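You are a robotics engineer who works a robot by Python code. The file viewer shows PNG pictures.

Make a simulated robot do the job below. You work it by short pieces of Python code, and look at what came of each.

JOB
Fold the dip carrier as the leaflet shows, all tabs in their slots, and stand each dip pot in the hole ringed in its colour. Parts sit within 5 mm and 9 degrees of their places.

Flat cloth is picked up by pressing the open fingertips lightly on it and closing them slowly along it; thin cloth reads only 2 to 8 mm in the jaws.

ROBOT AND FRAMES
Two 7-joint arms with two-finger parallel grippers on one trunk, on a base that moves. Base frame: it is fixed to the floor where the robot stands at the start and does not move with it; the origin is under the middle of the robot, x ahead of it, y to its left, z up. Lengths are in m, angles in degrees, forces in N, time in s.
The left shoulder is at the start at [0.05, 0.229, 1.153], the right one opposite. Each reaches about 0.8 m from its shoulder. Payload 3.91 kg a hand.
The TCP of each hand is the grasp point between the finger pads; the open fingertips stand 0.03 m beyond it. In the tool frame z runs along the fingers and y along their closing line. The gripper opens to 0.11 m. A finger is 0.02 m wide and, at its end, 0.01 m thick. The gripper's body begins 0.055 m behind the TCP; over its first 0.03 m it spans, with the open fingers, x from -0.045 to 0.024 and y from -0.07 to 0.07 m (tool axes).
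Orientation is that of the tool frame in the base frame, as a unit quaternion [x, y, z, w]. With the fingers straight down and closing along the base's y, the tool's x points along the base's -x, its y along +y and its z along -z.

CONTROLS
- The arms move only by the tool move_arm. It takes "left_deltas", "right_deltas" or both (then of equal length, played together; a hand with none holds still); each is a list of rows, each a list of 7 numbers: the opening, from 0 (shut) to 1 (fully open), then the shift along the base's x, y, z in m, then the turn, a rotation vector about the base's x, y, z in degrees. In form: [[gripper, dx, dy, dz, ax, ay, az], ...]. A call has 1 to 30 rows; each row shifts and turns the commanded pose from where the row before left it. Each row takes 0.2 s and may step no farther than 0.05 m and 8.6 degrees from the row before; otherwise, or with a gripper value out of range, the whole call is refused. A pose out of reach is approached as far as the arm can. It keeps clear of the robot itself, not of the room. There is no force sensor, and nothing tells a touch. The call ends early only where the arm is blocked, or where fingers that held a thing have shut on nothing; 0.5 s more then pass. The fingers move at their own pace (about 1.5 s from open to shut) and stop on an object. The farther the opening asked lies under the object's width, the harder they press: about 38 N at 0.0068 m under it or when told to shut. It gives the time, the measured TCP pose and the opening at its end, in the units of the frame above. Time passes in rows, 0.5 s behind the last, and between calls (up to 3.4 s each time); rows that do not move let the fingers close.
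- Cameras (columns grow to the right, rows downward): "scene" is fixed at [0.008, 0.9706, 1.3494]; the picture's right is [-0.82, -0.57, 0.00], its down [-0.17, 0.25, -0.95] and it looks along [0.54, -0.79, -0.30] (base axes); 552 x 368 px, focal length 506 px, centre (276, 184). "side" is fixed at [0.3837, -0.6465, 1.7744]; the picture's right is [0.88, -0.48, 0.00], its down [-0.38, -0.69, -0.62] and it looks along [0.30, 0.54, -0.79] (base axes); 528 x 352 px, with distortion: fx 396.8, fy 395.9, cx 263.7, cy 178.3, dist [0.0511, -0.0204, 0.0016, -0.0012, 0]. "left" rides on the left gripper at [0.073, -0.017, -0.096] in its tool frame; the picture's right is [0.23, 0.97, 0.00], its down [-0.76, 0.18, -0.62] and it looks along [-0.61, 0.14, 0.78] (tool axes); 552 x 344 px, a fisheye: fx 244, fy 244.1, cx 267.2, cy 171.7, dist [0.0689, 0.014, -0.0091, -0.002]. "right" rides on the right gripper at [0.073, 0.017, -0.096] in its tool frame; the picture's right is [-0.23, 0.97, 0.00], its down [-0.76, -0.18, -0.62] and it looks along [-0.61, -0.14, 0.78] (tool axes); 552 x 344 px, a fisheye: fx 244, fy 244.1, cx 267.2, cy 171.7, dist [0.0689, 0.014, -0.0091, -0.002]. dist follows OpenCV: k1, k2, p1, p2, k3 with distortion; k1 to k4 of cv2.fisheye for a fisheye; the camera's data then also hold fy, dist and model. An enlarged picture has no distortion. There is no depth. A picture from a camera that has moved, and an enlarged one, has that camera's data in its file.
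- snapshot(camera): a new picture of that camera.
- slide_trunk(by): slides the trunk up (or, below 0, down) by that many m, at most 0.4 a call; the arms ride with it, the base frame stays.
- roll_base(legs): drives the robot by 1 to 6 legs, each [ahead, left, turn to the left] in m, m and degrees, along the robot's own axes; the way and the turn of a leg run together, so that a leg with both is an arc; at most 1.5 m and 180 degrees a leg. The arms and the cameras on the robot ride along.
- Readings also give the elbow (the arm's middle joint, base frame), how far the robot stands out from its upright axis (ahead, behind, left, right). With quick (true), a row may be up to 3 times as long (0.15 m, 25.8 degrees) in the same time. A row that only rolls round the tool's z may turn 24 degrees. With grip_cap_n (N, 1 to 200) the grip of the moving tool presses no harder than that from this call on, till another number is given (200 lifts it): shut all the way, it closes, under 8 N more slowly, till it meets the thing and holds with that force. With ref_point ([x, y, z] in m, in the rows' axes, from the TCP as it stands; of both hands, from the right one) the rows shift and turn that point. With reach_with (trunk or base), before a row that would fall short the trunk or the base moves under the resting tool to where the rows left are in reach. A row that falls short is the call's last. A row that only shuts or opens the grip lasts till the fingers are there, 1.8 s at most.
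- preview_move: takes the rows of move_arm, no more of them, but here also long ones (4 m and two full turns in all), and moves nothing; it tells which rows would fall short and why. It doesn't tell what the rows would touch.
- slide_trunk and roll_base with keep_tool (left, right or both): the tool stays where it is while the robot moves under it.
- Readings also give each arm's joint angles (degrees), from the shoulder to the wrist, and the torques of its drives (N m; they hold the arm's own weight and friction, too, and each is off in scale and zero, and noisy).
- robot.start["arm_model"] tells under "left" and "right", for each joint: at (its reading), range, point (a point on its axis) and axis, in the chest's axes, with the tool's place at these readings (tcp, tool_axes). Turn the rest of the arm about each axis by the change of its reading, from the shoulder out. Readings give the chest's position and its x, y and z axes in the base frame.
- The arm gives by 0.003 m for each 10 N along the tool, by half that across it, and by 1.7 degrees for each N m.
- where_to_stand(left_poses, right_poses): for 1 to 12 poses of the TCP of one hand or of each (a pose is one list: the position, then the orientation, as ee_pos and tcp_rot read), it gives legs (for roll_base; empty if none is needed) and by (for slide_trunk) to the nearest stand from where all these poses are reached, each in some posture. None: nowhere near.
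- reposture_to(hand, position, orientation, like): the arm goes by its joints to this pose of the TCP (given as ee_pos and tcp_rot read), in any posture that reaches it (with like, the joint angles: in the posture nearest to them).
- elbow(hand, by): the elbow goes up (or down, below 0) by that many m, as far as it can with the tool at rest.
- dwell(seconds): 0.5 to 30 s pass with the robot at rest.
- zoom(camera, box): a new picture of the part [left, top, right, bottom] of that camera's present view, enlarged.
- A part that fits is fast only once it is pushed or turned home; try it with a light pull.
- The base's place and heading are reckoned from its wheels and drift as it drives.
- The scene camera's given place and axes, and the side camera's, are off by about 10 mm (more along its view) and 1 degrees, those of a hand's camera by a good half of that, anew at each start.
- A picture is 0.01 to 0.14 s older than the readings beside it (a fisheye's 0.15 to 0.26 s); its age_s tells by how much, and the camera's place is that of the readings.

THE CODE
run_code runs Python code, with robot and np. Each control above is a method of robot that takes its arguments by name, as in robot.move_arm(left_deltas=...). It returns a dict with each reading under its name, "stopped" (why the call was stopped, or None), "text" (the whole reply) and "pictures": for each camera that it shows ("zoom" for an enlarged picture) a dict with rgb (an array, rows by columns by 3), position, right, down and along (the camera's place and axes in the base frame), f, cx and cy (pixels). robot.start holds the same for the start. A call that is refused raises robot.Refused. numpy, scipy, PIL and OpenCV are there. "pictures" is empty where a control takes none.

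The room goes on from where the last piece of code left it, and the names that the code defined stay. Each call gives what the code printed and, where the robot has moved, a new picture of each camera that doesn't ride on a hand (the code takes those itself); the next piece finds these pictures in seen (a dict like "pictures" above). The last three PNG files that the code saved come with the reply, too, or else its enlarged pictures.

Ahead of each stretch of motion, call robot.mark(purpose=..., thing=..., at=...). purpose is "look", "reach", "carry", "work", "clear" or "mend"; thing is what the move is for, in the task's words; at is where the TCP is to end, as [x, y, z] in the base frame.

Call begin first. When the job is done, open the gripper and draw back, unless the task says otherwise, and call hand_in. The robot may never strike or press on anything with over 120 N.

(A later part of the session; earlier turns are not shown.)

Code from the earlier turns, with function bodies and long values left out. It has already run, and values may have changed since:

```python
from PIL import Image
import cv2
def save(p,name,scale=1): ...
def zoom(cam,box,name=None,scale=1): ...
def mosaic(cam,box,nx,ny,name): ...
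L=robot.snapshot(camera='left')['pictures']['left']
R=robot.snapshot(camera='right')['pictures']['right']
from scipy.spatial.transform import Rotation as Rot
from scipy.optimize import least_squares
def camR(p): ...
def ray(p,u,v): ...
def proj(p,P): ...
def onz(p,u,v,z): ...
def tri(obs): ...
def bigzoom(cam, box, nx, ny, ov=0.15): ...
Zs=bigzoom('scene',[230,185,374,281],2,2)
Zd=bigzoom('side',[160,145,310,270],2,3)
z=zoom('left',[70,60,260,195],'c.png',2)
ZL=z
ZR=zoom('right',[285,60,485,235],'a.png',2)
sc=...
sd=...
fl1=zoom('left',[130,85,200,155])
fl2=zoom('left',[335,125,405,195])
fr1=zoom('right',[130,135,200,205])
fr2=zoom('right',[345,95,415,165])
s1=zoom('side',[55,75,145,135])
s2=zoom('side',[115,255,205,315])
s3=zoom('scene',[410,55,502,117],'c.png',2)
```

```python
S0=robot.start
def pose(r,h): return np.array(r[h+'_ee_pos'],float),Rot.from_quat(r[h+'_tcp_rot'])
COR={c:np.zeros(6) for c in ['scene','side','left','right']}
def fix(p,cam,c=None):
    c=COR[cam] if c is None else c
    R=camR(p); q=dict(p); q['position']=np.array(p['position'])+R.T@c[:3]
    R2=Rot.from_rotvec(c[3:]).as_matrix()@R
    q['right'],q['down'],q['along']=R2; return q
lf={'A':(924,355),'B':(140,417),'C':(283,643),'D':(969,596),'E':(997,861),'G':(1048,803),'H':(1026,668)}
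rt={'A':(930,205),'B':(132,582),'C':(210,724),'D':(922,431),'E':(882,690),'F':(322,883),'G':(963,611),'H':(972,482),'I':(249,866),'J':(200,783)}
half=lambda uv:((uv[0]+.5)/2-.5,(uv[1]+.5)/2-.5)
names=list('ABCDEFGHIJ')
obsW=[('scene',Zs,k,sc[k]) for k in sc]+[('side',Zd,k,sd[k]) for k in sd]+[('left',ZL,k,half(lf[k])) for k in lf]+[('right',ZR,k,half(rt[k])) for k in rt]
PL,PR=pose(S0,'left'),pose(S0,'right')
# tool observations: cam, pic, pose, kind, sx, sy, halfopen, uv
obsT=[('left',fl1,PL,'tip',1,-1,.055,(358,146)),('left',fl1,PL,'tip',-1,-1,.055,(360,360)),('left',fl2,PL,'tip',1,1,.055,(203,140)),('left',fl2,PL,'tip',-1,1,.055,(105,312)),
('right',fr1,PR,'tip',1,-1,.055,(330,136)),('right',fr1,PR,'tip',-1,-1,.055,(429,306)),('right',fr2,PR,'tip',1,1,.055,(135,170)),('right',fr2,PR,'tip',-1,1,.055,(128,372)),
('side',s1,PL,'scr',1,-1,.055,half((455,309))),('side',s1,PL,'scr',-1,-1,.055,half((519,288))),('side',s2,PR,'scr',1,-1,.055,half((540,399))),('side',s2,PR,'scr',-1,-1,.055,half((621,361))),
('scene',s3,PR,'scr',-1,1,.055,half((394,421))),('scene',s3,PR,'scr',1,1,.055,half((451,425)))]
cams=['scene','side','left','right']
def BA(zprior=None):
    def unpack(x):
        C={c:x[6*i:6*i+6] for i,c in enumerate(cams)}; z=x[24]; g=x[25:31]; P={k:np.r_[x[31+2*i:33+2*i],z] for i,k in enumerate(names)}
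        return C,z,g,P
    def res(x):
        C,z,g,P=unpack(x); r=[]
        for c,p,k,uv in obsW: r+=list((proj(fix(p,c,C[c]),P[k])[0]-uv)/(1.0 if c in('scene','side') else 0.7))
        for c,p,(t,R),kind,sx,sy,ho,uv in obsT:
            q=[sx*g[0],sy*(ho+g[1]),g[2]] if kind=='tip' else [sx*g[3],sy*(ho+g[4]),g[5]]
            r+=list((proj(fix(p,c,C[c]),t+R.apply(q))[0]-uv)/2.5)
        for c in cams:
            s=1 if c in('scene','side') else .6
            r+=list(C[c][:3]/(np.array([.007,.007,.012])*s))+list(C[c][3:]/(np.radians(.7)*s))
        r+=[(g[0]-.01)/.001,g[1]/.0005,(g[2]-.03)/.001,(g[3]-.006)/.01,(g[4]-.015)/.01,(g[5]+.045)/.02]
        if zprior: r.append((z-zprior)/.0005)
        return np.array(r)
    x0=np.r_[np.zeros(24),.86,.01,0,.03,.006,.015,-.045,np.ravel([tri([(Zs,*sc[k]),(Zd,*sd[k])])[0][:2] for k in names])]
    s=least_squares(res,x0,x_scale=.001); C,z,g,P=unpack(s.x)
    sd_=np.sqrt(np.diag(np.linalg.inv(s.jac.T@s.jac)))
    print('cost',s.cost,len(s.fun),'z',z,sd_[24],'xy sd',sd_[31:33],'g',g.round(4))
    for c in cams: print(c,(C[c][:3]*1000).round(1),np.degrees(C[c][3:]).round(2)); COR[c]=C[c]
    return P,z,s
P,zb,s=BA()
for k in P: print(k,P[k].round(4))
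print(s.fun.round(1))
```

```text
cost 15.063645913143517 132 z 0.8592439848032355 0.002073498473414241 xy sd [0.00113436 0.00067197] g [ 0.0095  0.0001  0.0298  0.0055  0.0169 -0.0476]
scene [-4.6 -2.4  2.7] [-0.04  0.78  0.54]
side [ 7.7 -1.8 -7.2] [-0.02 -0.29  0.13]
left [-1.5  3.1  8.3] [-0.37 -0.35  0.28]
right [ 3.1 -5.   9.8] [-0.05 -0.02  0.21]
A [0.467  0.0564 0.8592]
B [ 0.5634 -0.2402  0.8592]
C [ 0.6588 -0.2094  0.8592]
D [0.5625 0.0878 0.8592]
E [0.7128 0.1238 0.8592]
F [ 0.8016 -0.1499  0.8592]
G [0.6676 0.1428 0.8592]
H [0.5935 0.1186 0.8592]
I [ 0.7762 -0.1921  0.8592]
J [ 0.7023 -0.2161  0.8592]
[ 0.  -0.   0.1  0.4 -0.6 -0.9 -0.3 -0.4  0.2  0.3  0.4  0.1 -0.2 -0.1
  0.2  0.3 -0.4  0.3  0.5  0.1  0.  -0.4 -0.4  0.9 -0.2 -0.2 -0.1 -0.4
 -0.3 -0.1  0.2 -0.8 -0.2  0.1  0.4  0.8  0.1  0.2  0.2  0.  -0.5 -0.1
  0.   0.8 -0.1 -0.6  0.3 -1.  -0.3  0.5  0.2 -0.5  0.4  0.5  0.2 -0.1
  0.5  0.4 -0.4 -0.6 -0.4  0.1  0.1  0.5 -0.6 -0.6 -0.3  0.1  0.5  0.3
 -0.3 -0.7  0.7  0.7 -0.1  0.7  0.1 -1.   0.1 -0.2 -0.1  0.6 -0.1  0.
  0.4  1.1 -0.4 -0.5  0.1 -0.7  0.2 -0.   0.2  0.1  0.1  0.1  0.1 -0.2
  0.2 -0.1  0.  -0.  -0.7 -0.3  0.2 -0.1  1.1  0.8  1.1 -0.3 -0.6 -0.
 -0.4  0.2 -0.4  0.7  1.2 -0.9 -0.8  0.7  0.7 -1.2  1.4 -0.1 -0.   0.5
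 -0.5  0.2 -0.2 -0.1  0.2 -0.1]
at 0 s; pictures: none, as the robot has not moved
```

```python
# blank frame: origin middle of near edge; u away from robot; v to the left
ev=(P['A']-P['B'])+(P['D']-P['C'])+(P['E']-P['F']); ev/=np.linalg.norm(ev); eu=np.array([ev[1],-ev[0],0]); ez=np.array([0,0,1.])
O=(P['A']+P['B'])/2; print(O,eu,np.degrees(np.arctan2(eu[1],eu[0])))
def toB(X): d=np.array(X)-O; return np.array([d@eu,d@ev,d[2]])
for k in P: print(k,(toB(P[k])*1000).round(1))
def ortho(p,o,a,b,ar,br,s=4,grid=10,name=None):
    # picture: columns along a, rows along b (mm)
    A,B=np.meshgrid(np.arange(ar[0],ar[1],np.sign(ar[1]-ar[0])/s),np.arange(br[0],br[1],np.sign(br[1]-br[0])/s))
    X=o+A.reshape(-1,1)*a/1000+B.reshape(-1,1)*b/1000
    uv=proj(p,X).reshape(A.shape+(2,)).astype(np.float32)
    im=cv2.remap(p['rgb'],uv[...,0],uv[...,1],cv2.INTER_CUBIC); ov=im.copy()
    if grid:
        for g in range(int(np.ceil(min(ar)/grid))*grid,int(max(ar)),grid):
            x=int(round(abs(g-ar[0])*s)); cv2.line(ov,(x,0),(x,im.shape[0]),(255,0,0) if g%(5*grid)==0 else (0,120,255),1)
            if g%(2*grid)==0: cv2.putText(im,str(g),(x+1,12),0,.35,(0,0,0),1);cv2.putText(ov,str(g),(x+1,12),0,.35,(0,0,0),1)
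        for g in range(int(np.ceil(min(br)/grid))*grid,int(max(br)),grid):
            y=int(round(abs(g-br[0])*s)); cv2.line(ov,(0,y),(im.shape[1],y),(255,0,0) if g%(5*grid)==0 else (0,120,255),1)
            if g%(2*grid)==0: cv2.putText(im,str(g),(1,y-2),0,.35,(0,0,0),1);cv2.putText(ov,str(g),(1,y-2),0,.35,(0,0,0),1)
        im=cv2.addWeighted(im,.7,ov,.3,0)
    if name: Image.fromarray(im).save(name)
    return im
ortho(fix(Zd,'side'),O,ev,eu,(190,-190),(280,-50),3.5,10,'a.png')
SD=fix(S0['pictures']['side'],'side'); SC=fix(S0['pictures']['scene'],'scene')
ortho(SD,np.array([0,0,zb-.003]),np.array([0,1.,0]),np.array([1.,0,0]),(700,-800),(1200,200),.8,50,'b.png')
F=fix(Zd,'side')
for n,uv in dict(sl1=(147,333),sl2=(153,338),sl3=(209,297),sl4=(203,292),sa1=(173,438),sa2=(181,432),sa3=(230,475),sa4=(221,481),sb1=(399,638),sb2=(408,632),sb3=(463,680),sb4=(454,687),sr1=(588,714),sr2=(595,720),sr3=(651,667),sr4=(644,662),
  t1=(556,142),t2=(565,141),t3=(604,172),t4=(604,177),t5=(782,307),t6=(789,305),t7=(833,338),t8=(834,344),e1=(302,155),e2=(302,150),e3=(344,118),e4=(351,119),e5=(891,531),e6=(892,539),e7=(851,579),e8=(843,578),
  n1=(251,260),n2=(309,215),n3=(427,127),n4=(694,622),n5=(747,573),n6=(753,569),n7=(870,458),n8=(877,452),h1=(429,216),h2=(528,293),h3=(631.5,373.5),h4=(741,458)).items():
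    print(n,(toB(onz(F,*uv,zb))*1000).round(1)[:2],end='; ')
```

```text
[ 0.51522756 -0.0919012   0.85924398] [0.95115573 0.30871147 0.        ] 17.981594788929304
A [-1.000e-01  1.559e+02  0.000e+00]
B [ 1.000e-01 -1.559e+02  0.000e+00]
C [ 100.3 -156.1    0. ]
D [100.4 156.3   0. ]
E [254.5 144.2   0. ]
F [ 254.5 -143.5    0. ]
G [217.3 176.2   0. ]
H [139.5 176.    0. ]
I [ 217.3 -175.9    0. ]
J [ 139.6 -175.9    0. ]
sl1 [ 39.1 146.8]; sl2 [ 39.2 142.5]; sl3 [ 72.8 142. ]; sl4 [ 72.8 146.4]; sa1 [ 9.5 92. ]; sa2 [14.1 91.9]; sa3 [14.1 58. ]; sa4 [ 9.3 58.5]; sb1 [  9.6 -57.9]; sb2 [ 14.2 -58.6]; sb3 [ 14.4 -92.3]; sb4 [  9.5 -92. ]; sr1 [  39.2 -141.9]; sr2 [  39.2 -146. ]; sr3 [  73.3 -145.8]; sr4 [  73. -142.]; t1 [254.7  91.2]; t2 [258.2  88.4]; t3 [257.   60.1]; t4 [254.7  57.9]; t5 [254.9 -59.2]; t6 [258.  -60.8]; t7 [257.7 -88.7]; t8 [255.3 -91.3]; e1 [162.  176.7]; e2 [164.2 179.1]; e3 [192.8 179.8]; e4 [194.7 176.7]; e5 [ 195.1 -176.5]; e6 [ 192.2 -179.5]; e7 [ 164.4 -179.5]; e8 [ 162.4 -176.7]; n1 [101.1 144.5]; n2 [138.8 145.3]; n3 [217.3 145.1]; n4 [ 101.8 -144.3]; n5 [ 135.5 -144.6]; n6 [ 138.8 -145.1]; n7 [ 218.2 -144.8]; n8 [ 222.8 -145. ]; h1 [178.4 102.4]; h2 [178.3  33.9]; h3 [178.1 -34.2]; h4 [ 178.2 -102.4];
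at 0 s; pictures: a.png, b.png
```

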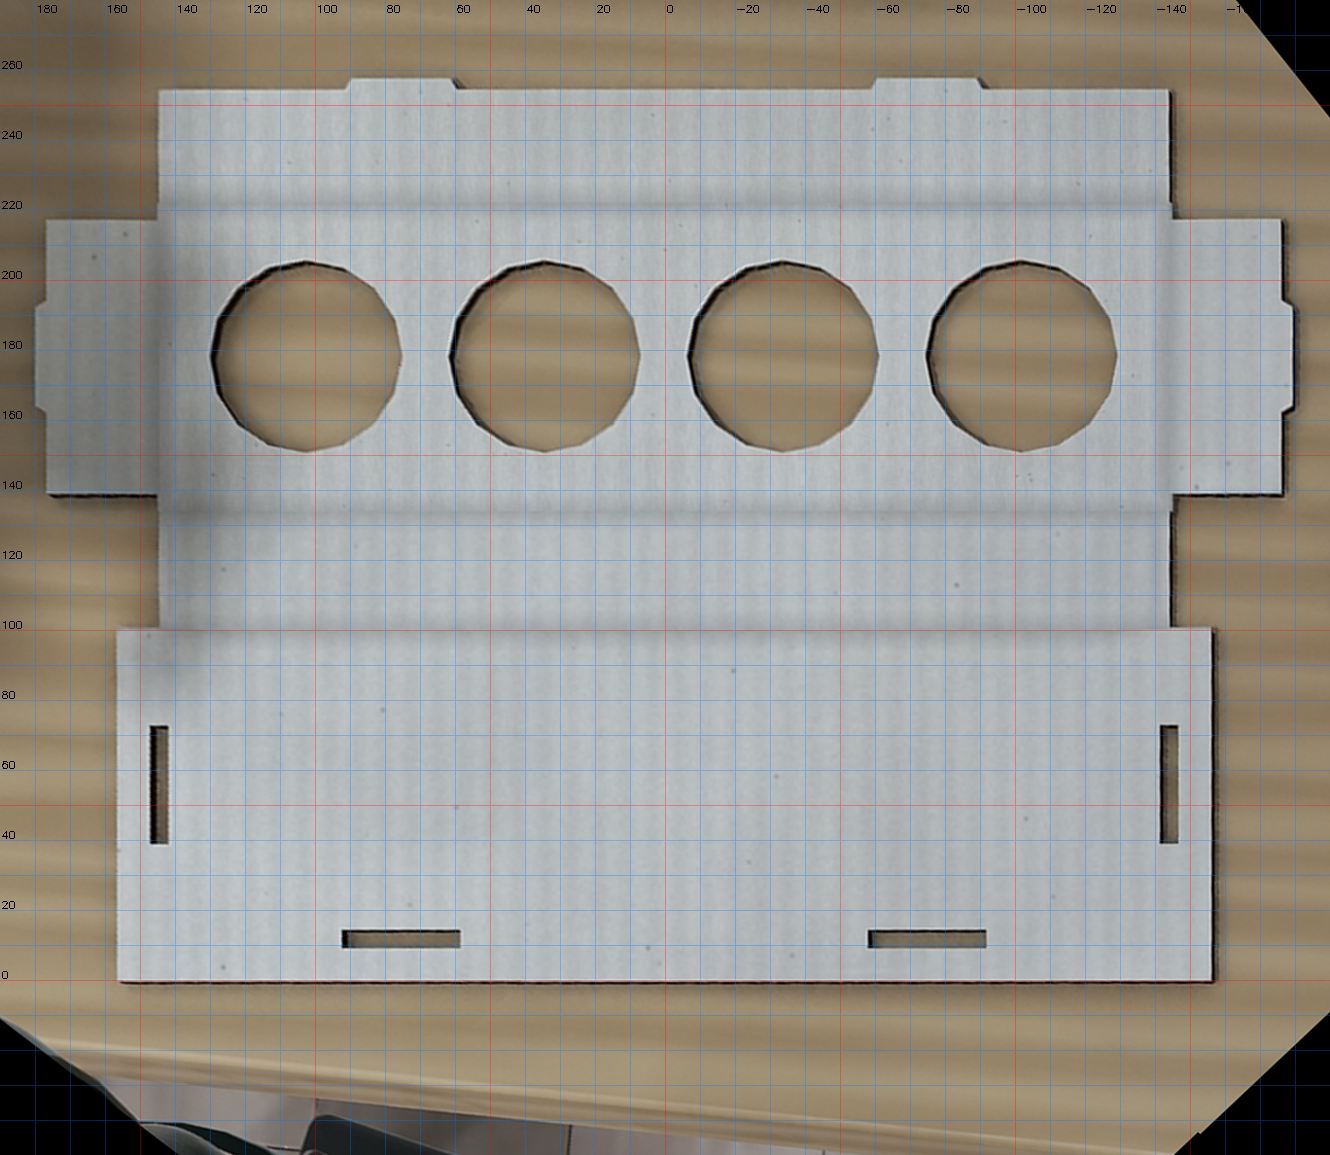

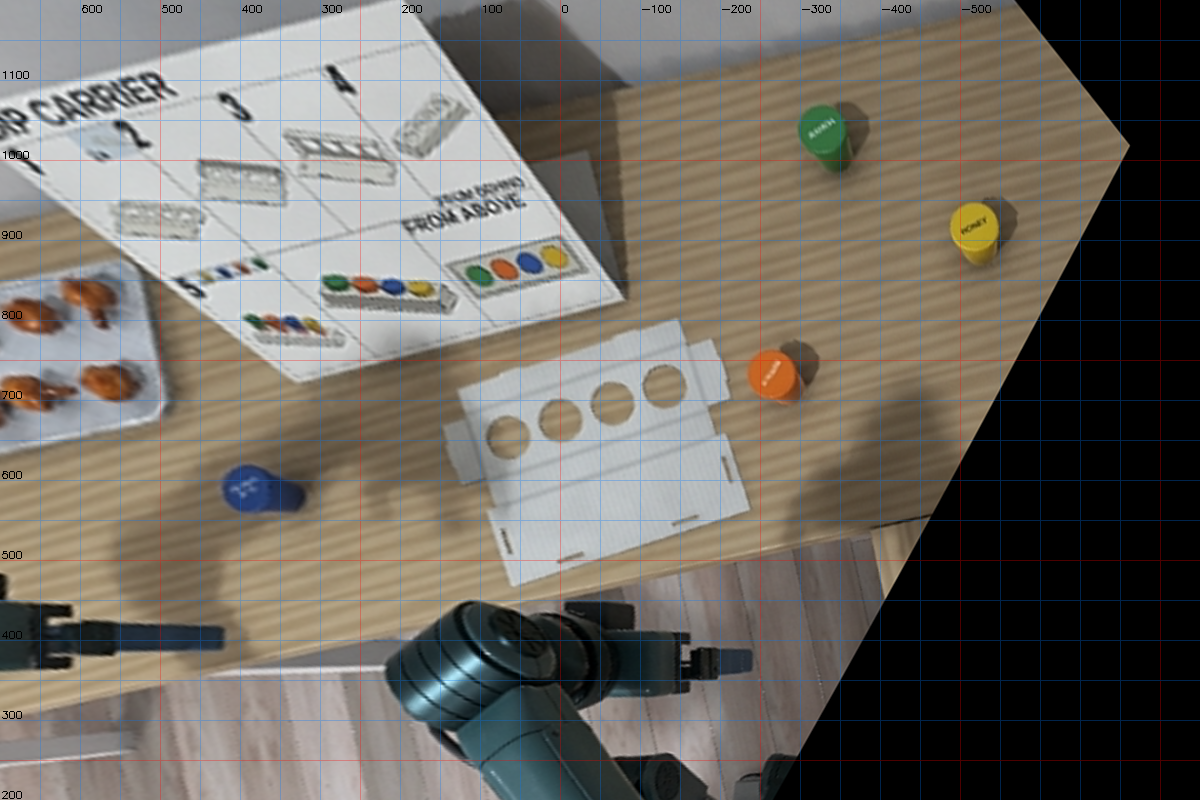

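```python
zp={}
for n,bs,bd in [('blue',(225,284),(166,117)),('orange',(327,187),(306,249)),('green',(262,167),(411,220)),('yellow',(318,161),(427,299))]:
    zp[n]=(zoom('scene',[bs[0]-45,bs[1]-30,bs[0]+45,bs[1]+30]),zoom('side',[bd[0]-45,bd[1]-30,bd[0]+45,bd[1]+30]))
im=np.zeros((368*4,1104,3),np.uint8)
for i,n in enumerate(zp):
    im[368*i:368*i+368,:552]=zp[n][0]['rgb']; im[368*i:368*i+352,552:552+528]=zp[n][1]['rgb']
Image.fromarray(im).save('a.png')
zb1=zoom('side',[0,130,330,352],'b.png',2)
zb2=zoom('scene',[280,150,552,368],'c.png',2)
for n,a,b in [('leaf TL',(105.5,141.5),(238.5,25)),('leaf TR',(207,110),(347,90)),('leaf BL',(177,272),(208,113)),('leaf BR',(257.5,206.5),(299.5,183.5))]:
    X,e=tri([(SC,*a),(SD,*b)]);print(n,X.round(3),toB(X).round(3),np.round(e,4))
```

```text
Traceback (most recent call last):
  File "code9", line 7, in <module>
    im[368*i:368*i+368,:552]=zp[n][0]['rgb']; im[368*i:368*i+352,552:552+528]=zp[n][1]['rgb']
                                              ~~^^^^^^^^^^^^^^^^^^^^^^^^^^^^^
ValueError: could not broadcast input array from shape (354,528,3) into shape (352,528,3)
at 0 s; pictures: 051_zoom.png, 052_zoom.png, 053_zoom.png
```

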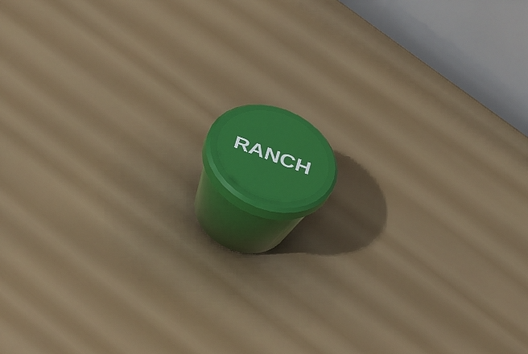

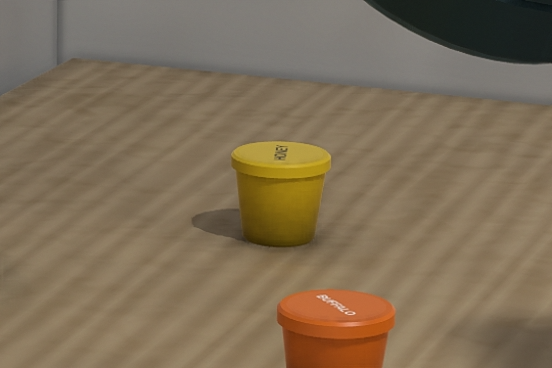

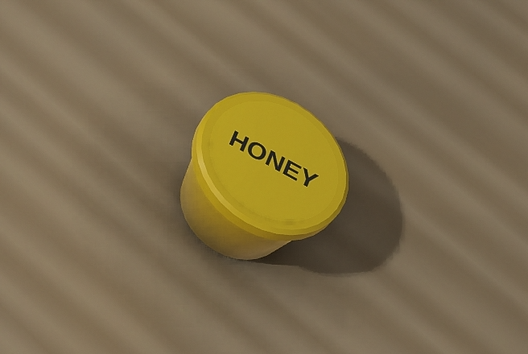

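```python
def tile(ims,nc,name,scale=1):
    ims=[i['rgb'] if isinstance(i,dict) else i for i in ims]
    h=max(i.shape[0] for i in ims);w=max(i.shape[1] for i in ims);nr=-(-len(ims)//nc)
    im=np.zeros((h*nr,w*nc,3),np.uint8)
    for k,i in enumerate(ims): im[h*(k//nc):h*(k//nc)+i.shape[0],w*(k%nc):w*(k%nc)+i.shape[1]]=i
    save({'rgb':im},name,scale); return w,h
print(tile([z for n in zp for z in zp[n]],2,'a.png'))
zb1=zoom('side',[0,130,330,352],'b.png',2)
zb2=zoom('scene',[280,150,552,368],'c.png',2)
LEAF={}
for n,a,b in [('TL',(105.5,141.5),(238.5,25)),('TR',(207,110),(347,90)),('BL',(177,272),(208,113)),('BR',(257.5,206.5),(299.5,183.5))]:
    X,e=tri([(SC,*a),(SD,*b)]);print(n,X.round(3),toB(X).round(3),np.round(e,4));LEAF[n]=X
```

```text
(552, 368)
TL [0.864 0.359 1.122] [0.471 0.321 0.263] [0.002 0.002]
TR [ 0.969 -0.049  1.124] [ 0.445 -0.099  0.264] [0.0001 0.0001]
BL [0.718 0.323 0.861] [0.321 0.332 0.001] [0.0031 0.0031]
BR [ 0.826 -0.087  0.862] [ 0.297 -0.091  0.002] [0.0005 0.0005]
at 0 s; pictures: a.png, b.png, c.png
```

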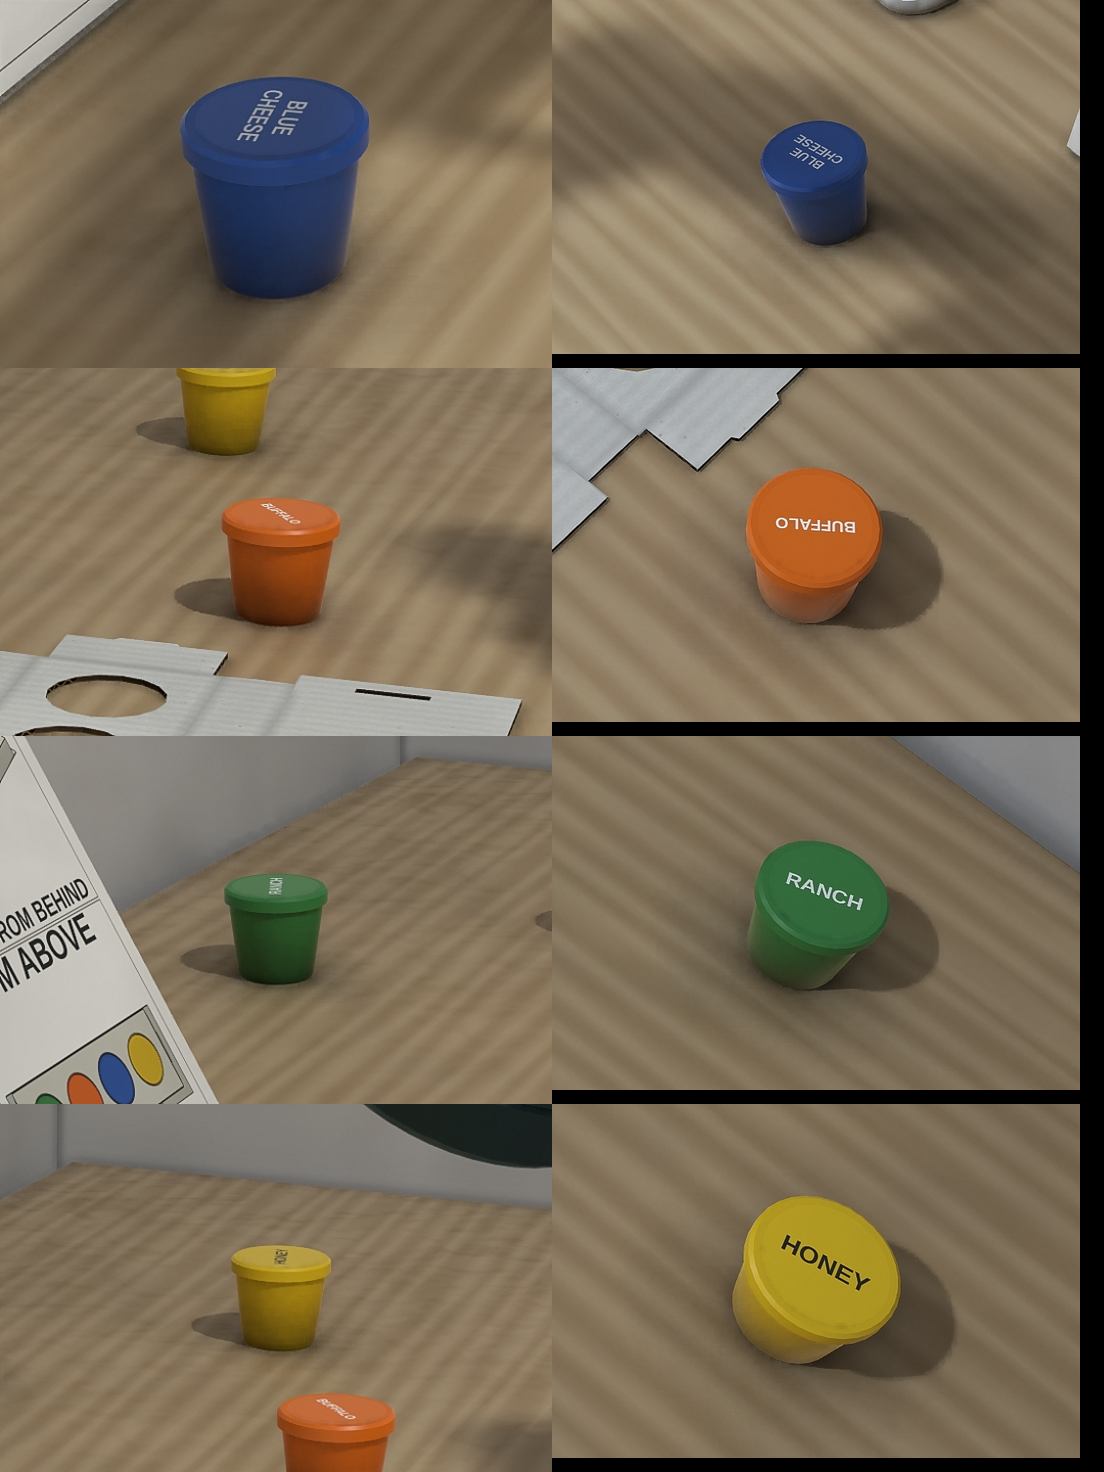

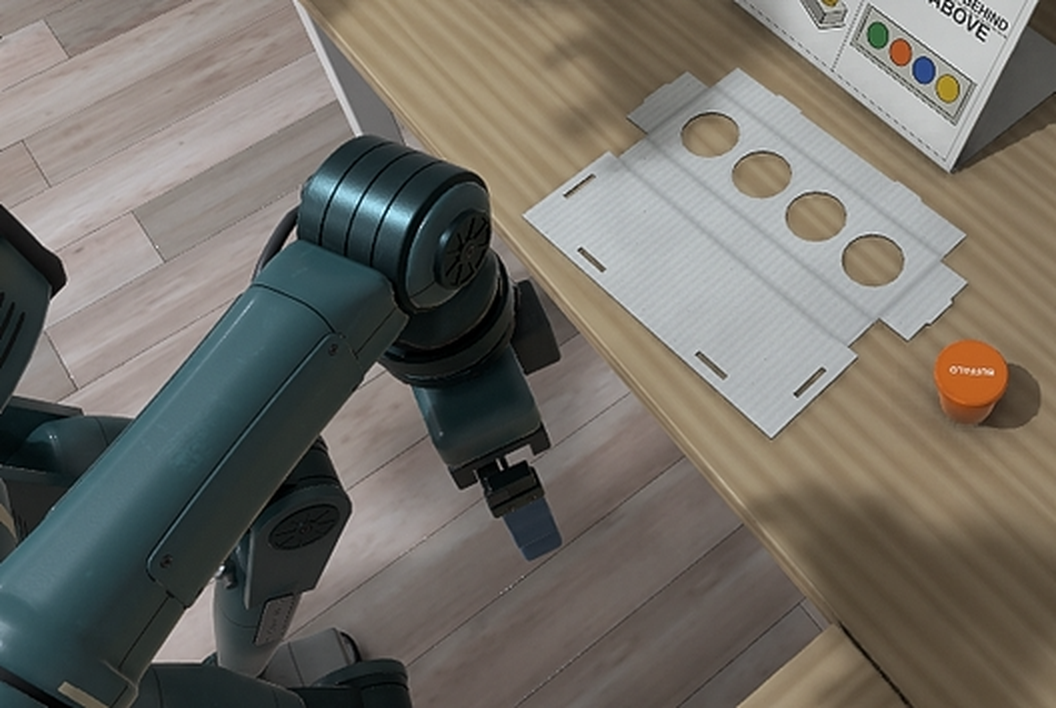

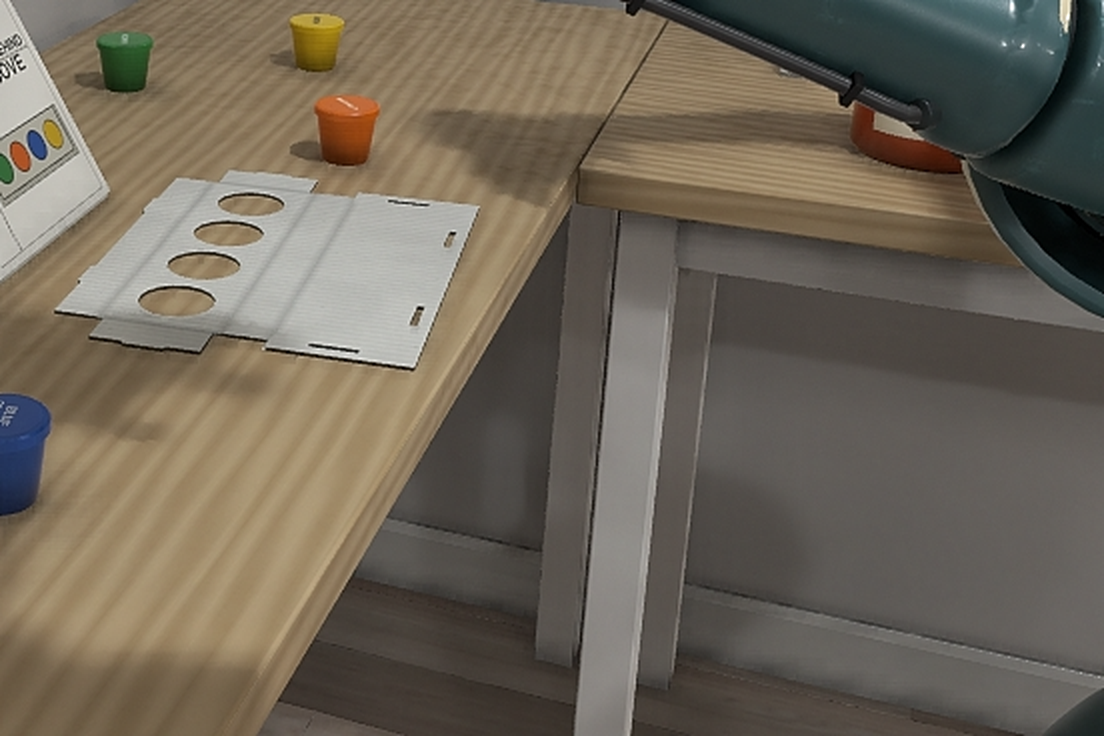

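```python
POT={}
for i,(n,a,b,wl) in enumerate([('blue',(275,120),(814,154),(181,370)),('orange',(281,515),(814.5,523),(222,340)),('green',(276,886),(822,890),(224,328)),('yellow',(281,1257),(824,1263),(231,331))]):
    A=fix(zp[n][0],'scene');B=fix(zp[n][1],'side')
    X,e=tri([(A,a[0],a[1]-368*i),(B,b[0]-552,b[1]-368*i)]);POT[n]=X
    dep=(X-A['position'])@A['along']
    print(n,X.round(4),(toB(X)*1000).round(1),np.round(e,4),'lid dia',(wl[1]-wl[0])*dep/A['f'])
F=fix(zb1,'side'); zt=zb-.003
e1=onz(F,*half((297,0)),zt);e2=onz(F,*half((838,625)),zt);e3=onz(F,*half((740,706)),zt);print('edge',e1,e2,e3)
et=(e1-e2)/np.linalg.norm(e1-e2); en=np.array([et[1],-et[0],0]); print(np.degrees(np.arctan2(en[1],en[0])),e1@en)
T=lambda X:np.round([X@en,X@et,X[2]],3)
print('corner',T(e2),T(e3))
for z in (.1,.2,.3): print('wheel',z,onz(F,*half((403,665)),z).round(3),onz(F,*half((410,705)),z).round(3),'nose',onz(F,*half((350,633)),z).round(3))
for z in (.5,.6,.7,.8): print('knee',z,onz(F,*half((352,500)),z).round(3))
print('left leg foot',T(onz(fix(L,'left'),*half((735,92)),0)),'right leg foot',T(onz(fix(R,'right'),*half((490,785-688)),0)),T(onz(fix(L,'left'),*half((310,47)),0)))
for n in POT: print(n,T(POT[n]))
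zoom('side',[0,200,200,352],'a.png',2)
zoom('left',[300,0,500,110],'b.png',1.5)
```

```text
blue [0.58   0.3342 0.9065] [193.1 385.3  47.3] [0.0001 0.0001] lid dia 0.05737917285839152
orange [ 0.7153 -0.2853  0.9071] [ 130.6 -245.7   47.8] [0.0004 0.0004] lid dia 0.056990459958211476
green [ 1.0036 -0.3451  0.9077] [ 386.3 -391.5   48.5] [0.0001 0.0001] lid dia 0.0571071198445665
yellow [ 0.8889 -0.5252  0.9071] [ 221.7 -527.5   47.9] [0.0002 0.0002] lid dia 0.05739868859814557
edge [0.36009194 0.42583817 0.85624398] [ 0.53977081 -0.3906779   0.85624398] [ 0.4539383  -0.40644366  0.85624398]
12.41045308620115 0.4431960775705868
corner [ 0.443 -0.498  0.856] [ 0.356 -0.495  0.856]
wheel 0.1 [0.153 0.046 0.1  ] [ 0.146 -0.005  0.1  ] nose [0.104 0.119 0.1  ]
wheel 0.2 [0.167 0.005 0.2  ] [ 0.16  -0.044  0.2  ] nose [0.121 0.073 0.2  ]
wheel 0.3 [ 0.181 -0.037  0.3  ] [ 0.175 -0.082  0.3  ] nose [0.138 0.027 0.3  ]
knee 0.5 [0.212 0.07  0.5  ]
knee 0.6 [0.226 0.014 0.6  ]
knee 0.7 [ 0.24  -0.043  0.7  ]
knee 0.8 [ 0.253 -0.099  0.8  ]
left leg foot [0.519 0.559 0.   ] right leg foot [ 0.391 -0.534  0.   ] [ 0.418 -0.535  0.   ]
blue [0.638 0.202 0.907]
orange [ 0.637 -0.432  0.907]
green [ 0.906 -0.553  0.908]
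yellow [ 0.755 -0.704  0.907]
at 0 s; pictures: a.png, b.png
```

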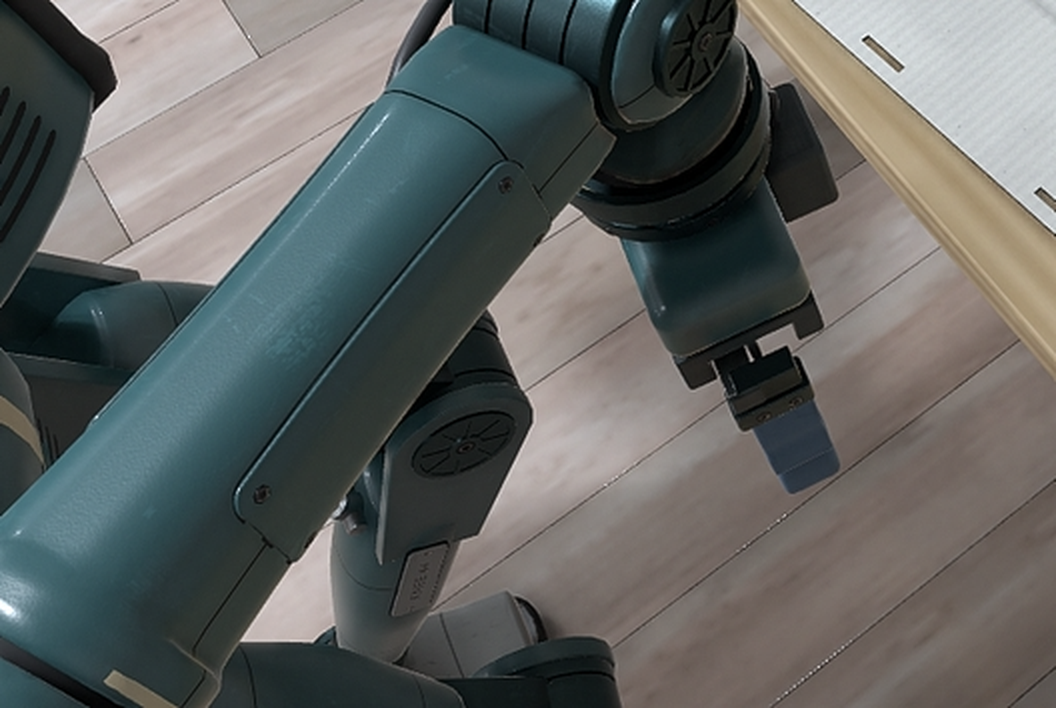

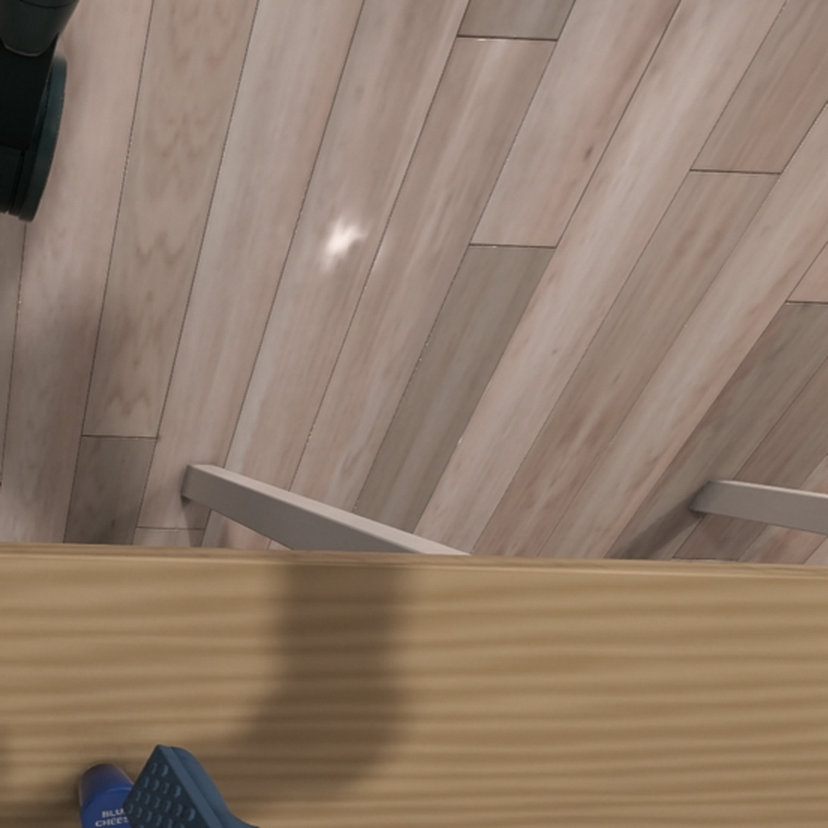

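```python
AM=robot.start['arm_model']
def fk(h,q):
    m=AM[h]; Rm=np.eye(3); t=np.zeros(3); pts=[]
    for i in range(7):
        a=np.array(m['axis'][i]);a=a/np.linalg.norm(a);p=np.array(m['point'][i])
        pts.append(Rm@p+t)
        Ri=Rot.from_rotvec(a*np.radians(q[i]-m['at'][i])).as_matrix()
        t=Rm@(p-Ri@p)+t; Rm=Rm@Ri
    return Rm@np.array(m['tcp'])+t, Rot.from_matrix(Rm@np.array(m['tool_axes']).T), np.array(pts)
def ik(h,p,Rt,chest,q0):
    cp,cR=chest; pl=cR.inv().apply(p-cp); Rl=cR.inv()*Rt; rg=np.array(AM[h]['range']); q0=np.clip(q0,rg[:,0]+.1,rg[:,1]-.1)
    def f(q):
        a,b,_=fk(h,q); return np.r_[(a-pl)*1000,np.degrees((b*Rl.inv()).as_rotvec())*3,(q-q0)*.01]
    s=least_squares(f,q0,bounds=(rg[:,0],rg[:,1])); return s.x,np.linalg.norm(s.fun[:6]),cR.apply(fk(h,s.x)[2][3])+cp
R0=Rot.from_quat([0,1,0,0])
def rv(a,deg): return Rot.from_rotvec(np.array(a,float)*np.radians(deg))
Ot=O-ez*.003
def B(u,v,h): return Ot+(eu*u+ev*v+ez*h)/1000
def inB(X): d=np.array(X)-Ot; return np.array([d@eu,d@ev,d[2]])*1000
def ori(psi=0,back=0,left=0):
    # back: hand leans toward the robot; left: hand leans to the left
    return rv(eu,-left)*rv(ev,-back)*rv(ez,np.degrees(np.arctan2(eu[1],eu[0]))+psi)*R0
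def tcp(tip,Rt,off=(0,0,.03)): return np.array(tip)-Rt.apply(off)
for n_,t_,hd in [(.19,-.21,18)]:
    ch=(en*n_+et*t_+ez*1.153,rv(ez,hd)); print(ch[0])
    for nm,h,tip,Rt in [('Lflap','left',B(178,140,0),ori()),('Rhold','right',B(178,-34,3),ori(0,0,-15)),('Rflap','right',B(178,-140,0),ori()),('Lhold','left',B(205,68,3),ori(0,0,20)),
      ('Rfront','right',B(214,-100,0),ori(-90)),('Rtop45','right',B(190,-60,70),ori(-90,45)),('Lbase','left',B(50,100,3),ori(0,30,30)),('Rclose','right',B(56,0,10),ori(-90)),
      ('green','right',POT['green']-ez*.02,ori(-10,25)),('yellow','right',POT['yellow']-ez*.02,ori(-40,0)),('blue','left',POT['blue']-ez*.02,ori(45,0))]:
        q,e,el=ik(h,tcp(tip,Rt),Rt,ch,np.array(AM[h]['at'])); print(nm,q.round(0),round(e,1),el.round(2))
jug=onz(fix(R,'right'),*half((75,870-688)),1.03);print(jug)
```

```text
[ 0.23069212 -0.16425938  1.153     ]
Lflap [  83.   32.  -94.   95.  -97.   83. -117.] 0.0 [0.42 0.29 1.12]
Rhold [ -66.  147.   46.  108.  -69.   34. -122.] 55.6 [ 0.64 -0.44  1.25]
Rflap [ -66.  147.   45.  103.  -75.   51. -122.] 23.4 [ 0.64 -0.44  1.25]
Lhold [  77.   30.  -87.   88.  -90.   69. -125.] 0.0 [0.42 0.28 1.09]
Rfront [-66. 147.  46. 102. -75.  46. -33.] 58.3 [ 0.64 -0.44  1.25]
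Rtop45 [ -66.  147.   53.  128. -138.   59.   21.] 35.6 [ 0.64 -0.44  1.25]
Lbase [  54.   56.  -90.  143. -158.   62.  -75.] 0.0 [0.28 0.35 1.04]
Rclose [-66. 147.  55. 127. -88.  45.  -2.] 76.5 [ 0.64 -0.44  1.25]
green [ -66.  147.   19.   63.  -37.   28. -171.] 23.0 [ 0.64 -0.45  1.24]
yellow [ -66.  132.   20.   53.  -42.   64. -157.] 0.0 [ 0.61 -0.52  1.22]
blue [  86.   61.  -92.   90.  -92.   84. -106.] 0.0 [0.28 0.37 1.14]
[ 0.30346352 -0.54062048  1.03      ]
at 0 s; pictures: none, as the robot has not moved
```

```python
rng=np.random.default_rng(0)
def allik(h,p,Rt,ch,n=25):
    rg=np.array(AM[h]['range']); out=[]
    for i in range(n):
        q,e,el=ik(h,p,Rt,ch,rng.uniform(rg[:,0],rg[:,1]))
        if e<1: out.append((q,el))
    out.sort(key=lambda x:(np.sign(x[0][5]),x[1][2]))
    for q,el in out: print(q.round(0),el.round(2))
ch0=(np.array(S0['chest position']),Rot.identity())
allik('right',*PR,ch0,40); print()
allik('right',tcp(B(178,-140,0),ori()),ori(),ch,30)
```

```text
[ 111.   63.  -78.  109.  110. -115.   52.] [ 0.2  -0.5   1.21]
[ 111.   63.  -78.  109.  110. -115.   52.] [ 0.2  -0.5   1.21]
[ 111.   63.  -78.  109.  110. -115.   52.] [ 0.2  -0.5   1.21]
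[ -48.  117.   76.  109.  116. -106.   48.] [ 0.17 -0.5   1.26]
[-17. 129.  34. 109. 129. -88.  36.] [ 0.13 -0.46  1.34]
[-10. 139.  21. 109. 137. -80.  29.] [ 0.11 -0.43  1.38]
[ -7. 147.  13. 109. 145. -74.  22.] [ 0.1  -0.39  1.41]
[ -7. 147.  13. 109. 145. -74.  22.] [ 0.1  -0.39  1.41]
[ 163.  -23.  147.  109. -150.  -71.  -40.] [ 0.15 -0.12  1.43]
[ 163.  -23.  147.  109. -150.  -71.  -40.] [ 0.15 -0.12  1.43]
[ 163.  -23.  147.  109. -150.  -71.  -40.] [ 0.15 -0.12  1.43]
[ 164.  -23.  147.  109. -151.  -71.  -39.] [ 0.15 -0.12  1.43]
[ 111.   63.  -78.  109.  -70.  115. -128.] [ 0.2  -0.5   1.21]
[ 113.   63.  -80.  109.  -69.  114. -128.] [ 0.2  -0.5   1.22]
[ -40.  119.   66.  109.  -62.  102. -134.] [ 0.16 -0.49  1.27]
[  -7.  147.   13.  109.  -35.   74. -158.] [ 0.1  -0.39  1.41]
[163. -23. 147. 109.  30.  71. 140.] [ 0.15 -0.12  1.43]
[163. -23. 147. 109.  30.  71. 140.] [ 0.15 -0.12  1.43]
[163. -23. 147. 109.  30.  71. 140.] [ 0.15 -0.12  1.43]
[164. -23. 147. 109.  29.  71. 141.] [ 0.15 -0.12  1.43]

[  45.   25.  -41.   97.   49. -115.   45.] [ 0.59 -0.41  0.96]
[  45.   25.  -41.   97.   49. -115.   45.] [ 0.59 -0.41  0.96]
[  45.   25.  -41.   97.   49. -115.   45.] [ 0.59 -0.41  0.96]
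[  93.   37. -108.   97.   90.  -74.   60.] [ 0.65 -0.45  1.16]
[ 100.   34. -118.   97.   96.  -67.   60.] [ 0.65 -0.44  1.19]
[ 100.   34. -118.   97.   96.  -67.   60.] [ 0.65 -0.44  1.19]
[ 113.   25. -138.   97.  111.  -53.   56.] [ 0.64 -0.4   1.25]
[  58.   33.  -60.   97. -116.  103. -126.] [ 0.62 -0.44  1.02]
[  90.   37. -104.   97.  -91.   76. -120.] [ 0.65 -0.45  1.15]
[ 101.   34. -120.   97.  -83.   66. -120.] [ 0.65 -0.43  1.2 ]
[ 114.   25. -139.   97.  -68.   52. -125.] [ 0.64 -0.4   1.26]
[ 119.   19. -147.   97.  -59.   45. -129.] [ 0.63 -0.37  1.28]
at 0 s; pictures: none, as the robot has not moved
```

```python
Fr=fix(R,'right'); F2=fix(zb2,'scene')
print('jug base near edge',onz(F2,*half((945,173)),zt).round(3),'left edge',onz(F2,*half((852,140)),zt).round(3))
for z in (.96,1.0,1.03): print(z,'mouth',onz(Fr,*half((75,870-688)),z).round(3))
print('jug far base edge',onz(Fr,*half((222,830-688)),zt).round(3))
print('sauce leaflet foot',onz(Fr,*half((148,1018-688)),zt).round(3),onz(Fr,*half((0,832-688)),zt).round(3),'top',onz(SC,467.5,91,1.123).round(3))
zoom('right',[0,0,160,160],'a.png',1.5)
import inspect
print(robot.where_to_stand(left_poses=[list(tcp(B(178,140,0),ori()))+list(ori().as_quat())],right_poses=[list(tcp(B(214,-100,0),ori(-90)))+list(ori(-90).as_quat()),list(tcp(POT['green']-ez*.02,ori(-10,25)))+list(ori(-10,25).as_quat())])['text'])
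```

```text
jug base near edge [ 0.275 -0.563  0.856] left edge [ 0.365 -0.61   0.856]
0.96 mouth [ 0.302 -0.628  0.96 ]
1.0 mouth [ 0.303 -0.578  1.   ]
1.03 mouth [ 0.303 -0.541  1.03 ]
jug far base edge [ 0.332 -0.56   0.856]
sauce leaflet foot [ 0.485 -0.789  0.856] [ 0.215 -0.844  0.856] top [ 0.513 -0.922  1.123]
legs: [[0.3, -0.075, 0.0], [0.0, 0.0, 30.0]]
by: 0.0
at 0 s; pictures: scene, side, a.png
```

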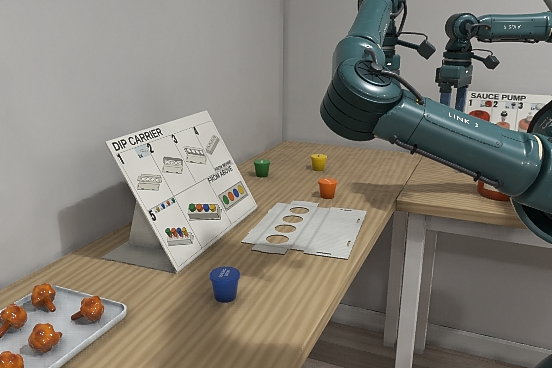

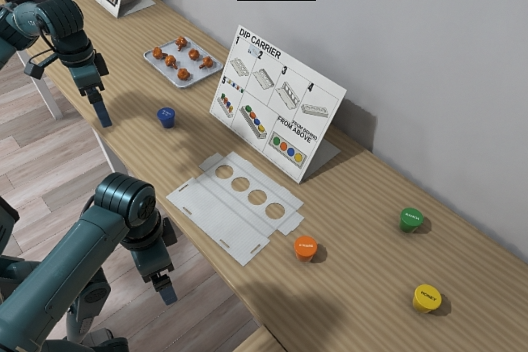

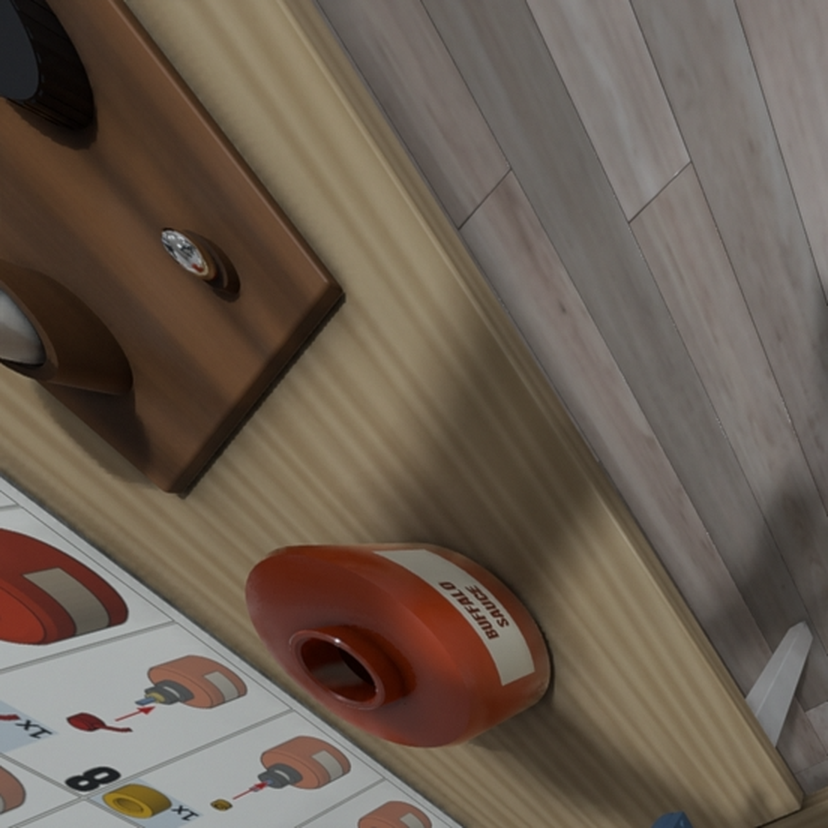

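```python
th=np.radians(18.1); V=np.array([[np.sin(th),-(1-np.cos(th))],[1-np.cos(th),np.sin(th)]])/th
al=np.linalg.solve(V,[0.232,-0.158]); print(al)
robot.mark(purpose='reach',thing='dip carrier',at=[0.57,0.09,1.198])
r=robot.roll_base(legs=[[float(al[0]),float(al[1]),18.1]]); print(r['text']); last=r
```

```text
[ 0.20511094 -0.19332877]
time: 2.6
left_ee_pos: [0.5704, 0.0836, 1.1978]
left_tcp_rot: [-0.159, 0.987, 0.0, 0.0]
left_grip_width: 0.1099
left_joint angles: [112.0, 32.3, -74.1, 97.5, -66.0, 113.6, -107.0]
left_joint torques: [11.77, 0.11, 4.82, -1.08, -0.11, -0.05, 0.03]
left_elbow: [0.3981, 0.294, 1.2587]
right_ee_pos: [0.6837, -0.3208, 1.157]
right_tcp_rot: [-0.158, 0.987, 0.0, 0.001]
right_grip_width: 0.11
right_joint angles: [-19.1, 128.3, 37.2, 108.7, -52.1, 89.4, -142.6]
right_joint torques: [8.19, 5.42, 4.37, -2.82, 0.06, -0.03, -0.05]
right_elbow: [0.5003, -0.5589, 1.3399]
trunk travel left (down, up): [-0.373, 0.13]
robot x, y, heading: [0.2298, -0.1587, 18.1]
stands out: [0.443, 0.295, 0.445, 0.54]
chest position: [0.2306, -0.159, 1.1522]
chest axes: [[0.9498, 0.3128, -0.0002], [-0.3128, 0.9498, 0.0001], [0.0002, -0.0001, 1.0]]
at 3 s; pictures: scene, side
```

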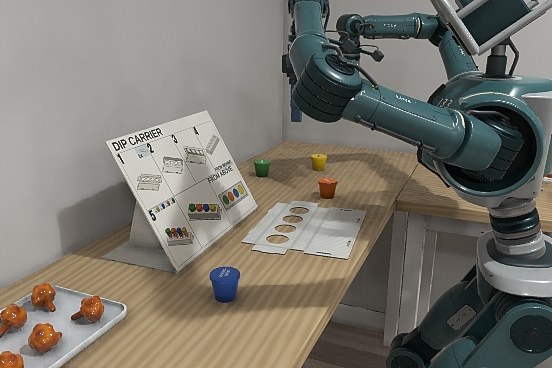

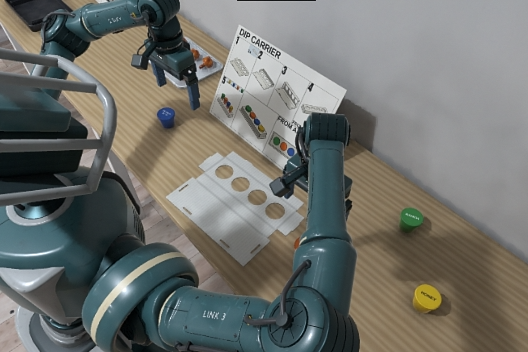

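```python
def box_of(cam,pts,pad=6,ref=None):
    p=ref if ref is not None else (S0['pictures'][cam] if cam in('scene','side') else robot.snapshot(camera=cam)['pictures'][cam])
    uv=proj(fix(p,cam),pts); H,W=p['rgb'].shape[:2]
    l,t=uv.min(0)-pad; r_,b=uv.max(0)+pad
    return [float(max(0,l)),float(max(0,t)),float(min(W,r_)),float(min(H,b))]
def look(cam,pts,pad=6,name=None,scale=1):
    z=zoom(cam,box_of(cam,np.array(pts),pad),name,scale); z['cam']=cam; return z
allpts=[P[k] for k in P]
H1=[look('left',allpts),look('right',allpts)]
pl,pr=pose(last,'left'),pose(last,'right')
sL=look('side',[pl[0]+pl[1].apply([0,-.07,-.047])],35); 
sR=look('scene',[pr[0]+pr[1].apply([0,.07,-.02])],35)
print(tile(H1+[sL,sR],2,'a.png'))
def rows_to(p0,R0_,p1,R1,g0,g1,n=None,step=.04,ang=7.5,ease=True):
    d=p1-p0; w=(R1*R0_.inv()).as_rotvec()
    k=1.5 if ease else 1
    if n is None: n=max(1,int(np.ceil(k*max(np.linalg.norm(d)/step,np.degrees(np.linalg.norm(w))/ang))))
    s=np.linspace(0,1,n+1); s=s*s*(3-2*s) if ease else s
    return [[float(g0+(g1-g0)*s[i+1])]+list(map(float,d*(s[i+1]-s[i])))+list(map(float,np.degrees(w)*(s[i+1]-s[i]))) for i in range(n)]
Rr=ori(0,0,-15)
print(robot.preview_move(right_deltas=rows_to(*pr,tcp(B(178,-68,3),Rr),Rr,1,0))['text'])
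print(robot.preview_move(left_deltas=rows_to(*pl,tcp(B(178,140,0),ori()),ori(),1,.7))['text'])
```

```text
(552, 552)
right hand would fall short: row 11, 12, 13 (row 11: joint 1, 2 at its end (1 is at the shoulder); short by 0.022 m and 1.0 degrees; another posture of the arm reaches the last pose; with reach_with the robot looks for a place from which the rows are in reach)
every row is in reach
at 3 s; pictures: scene, side, a.png
```

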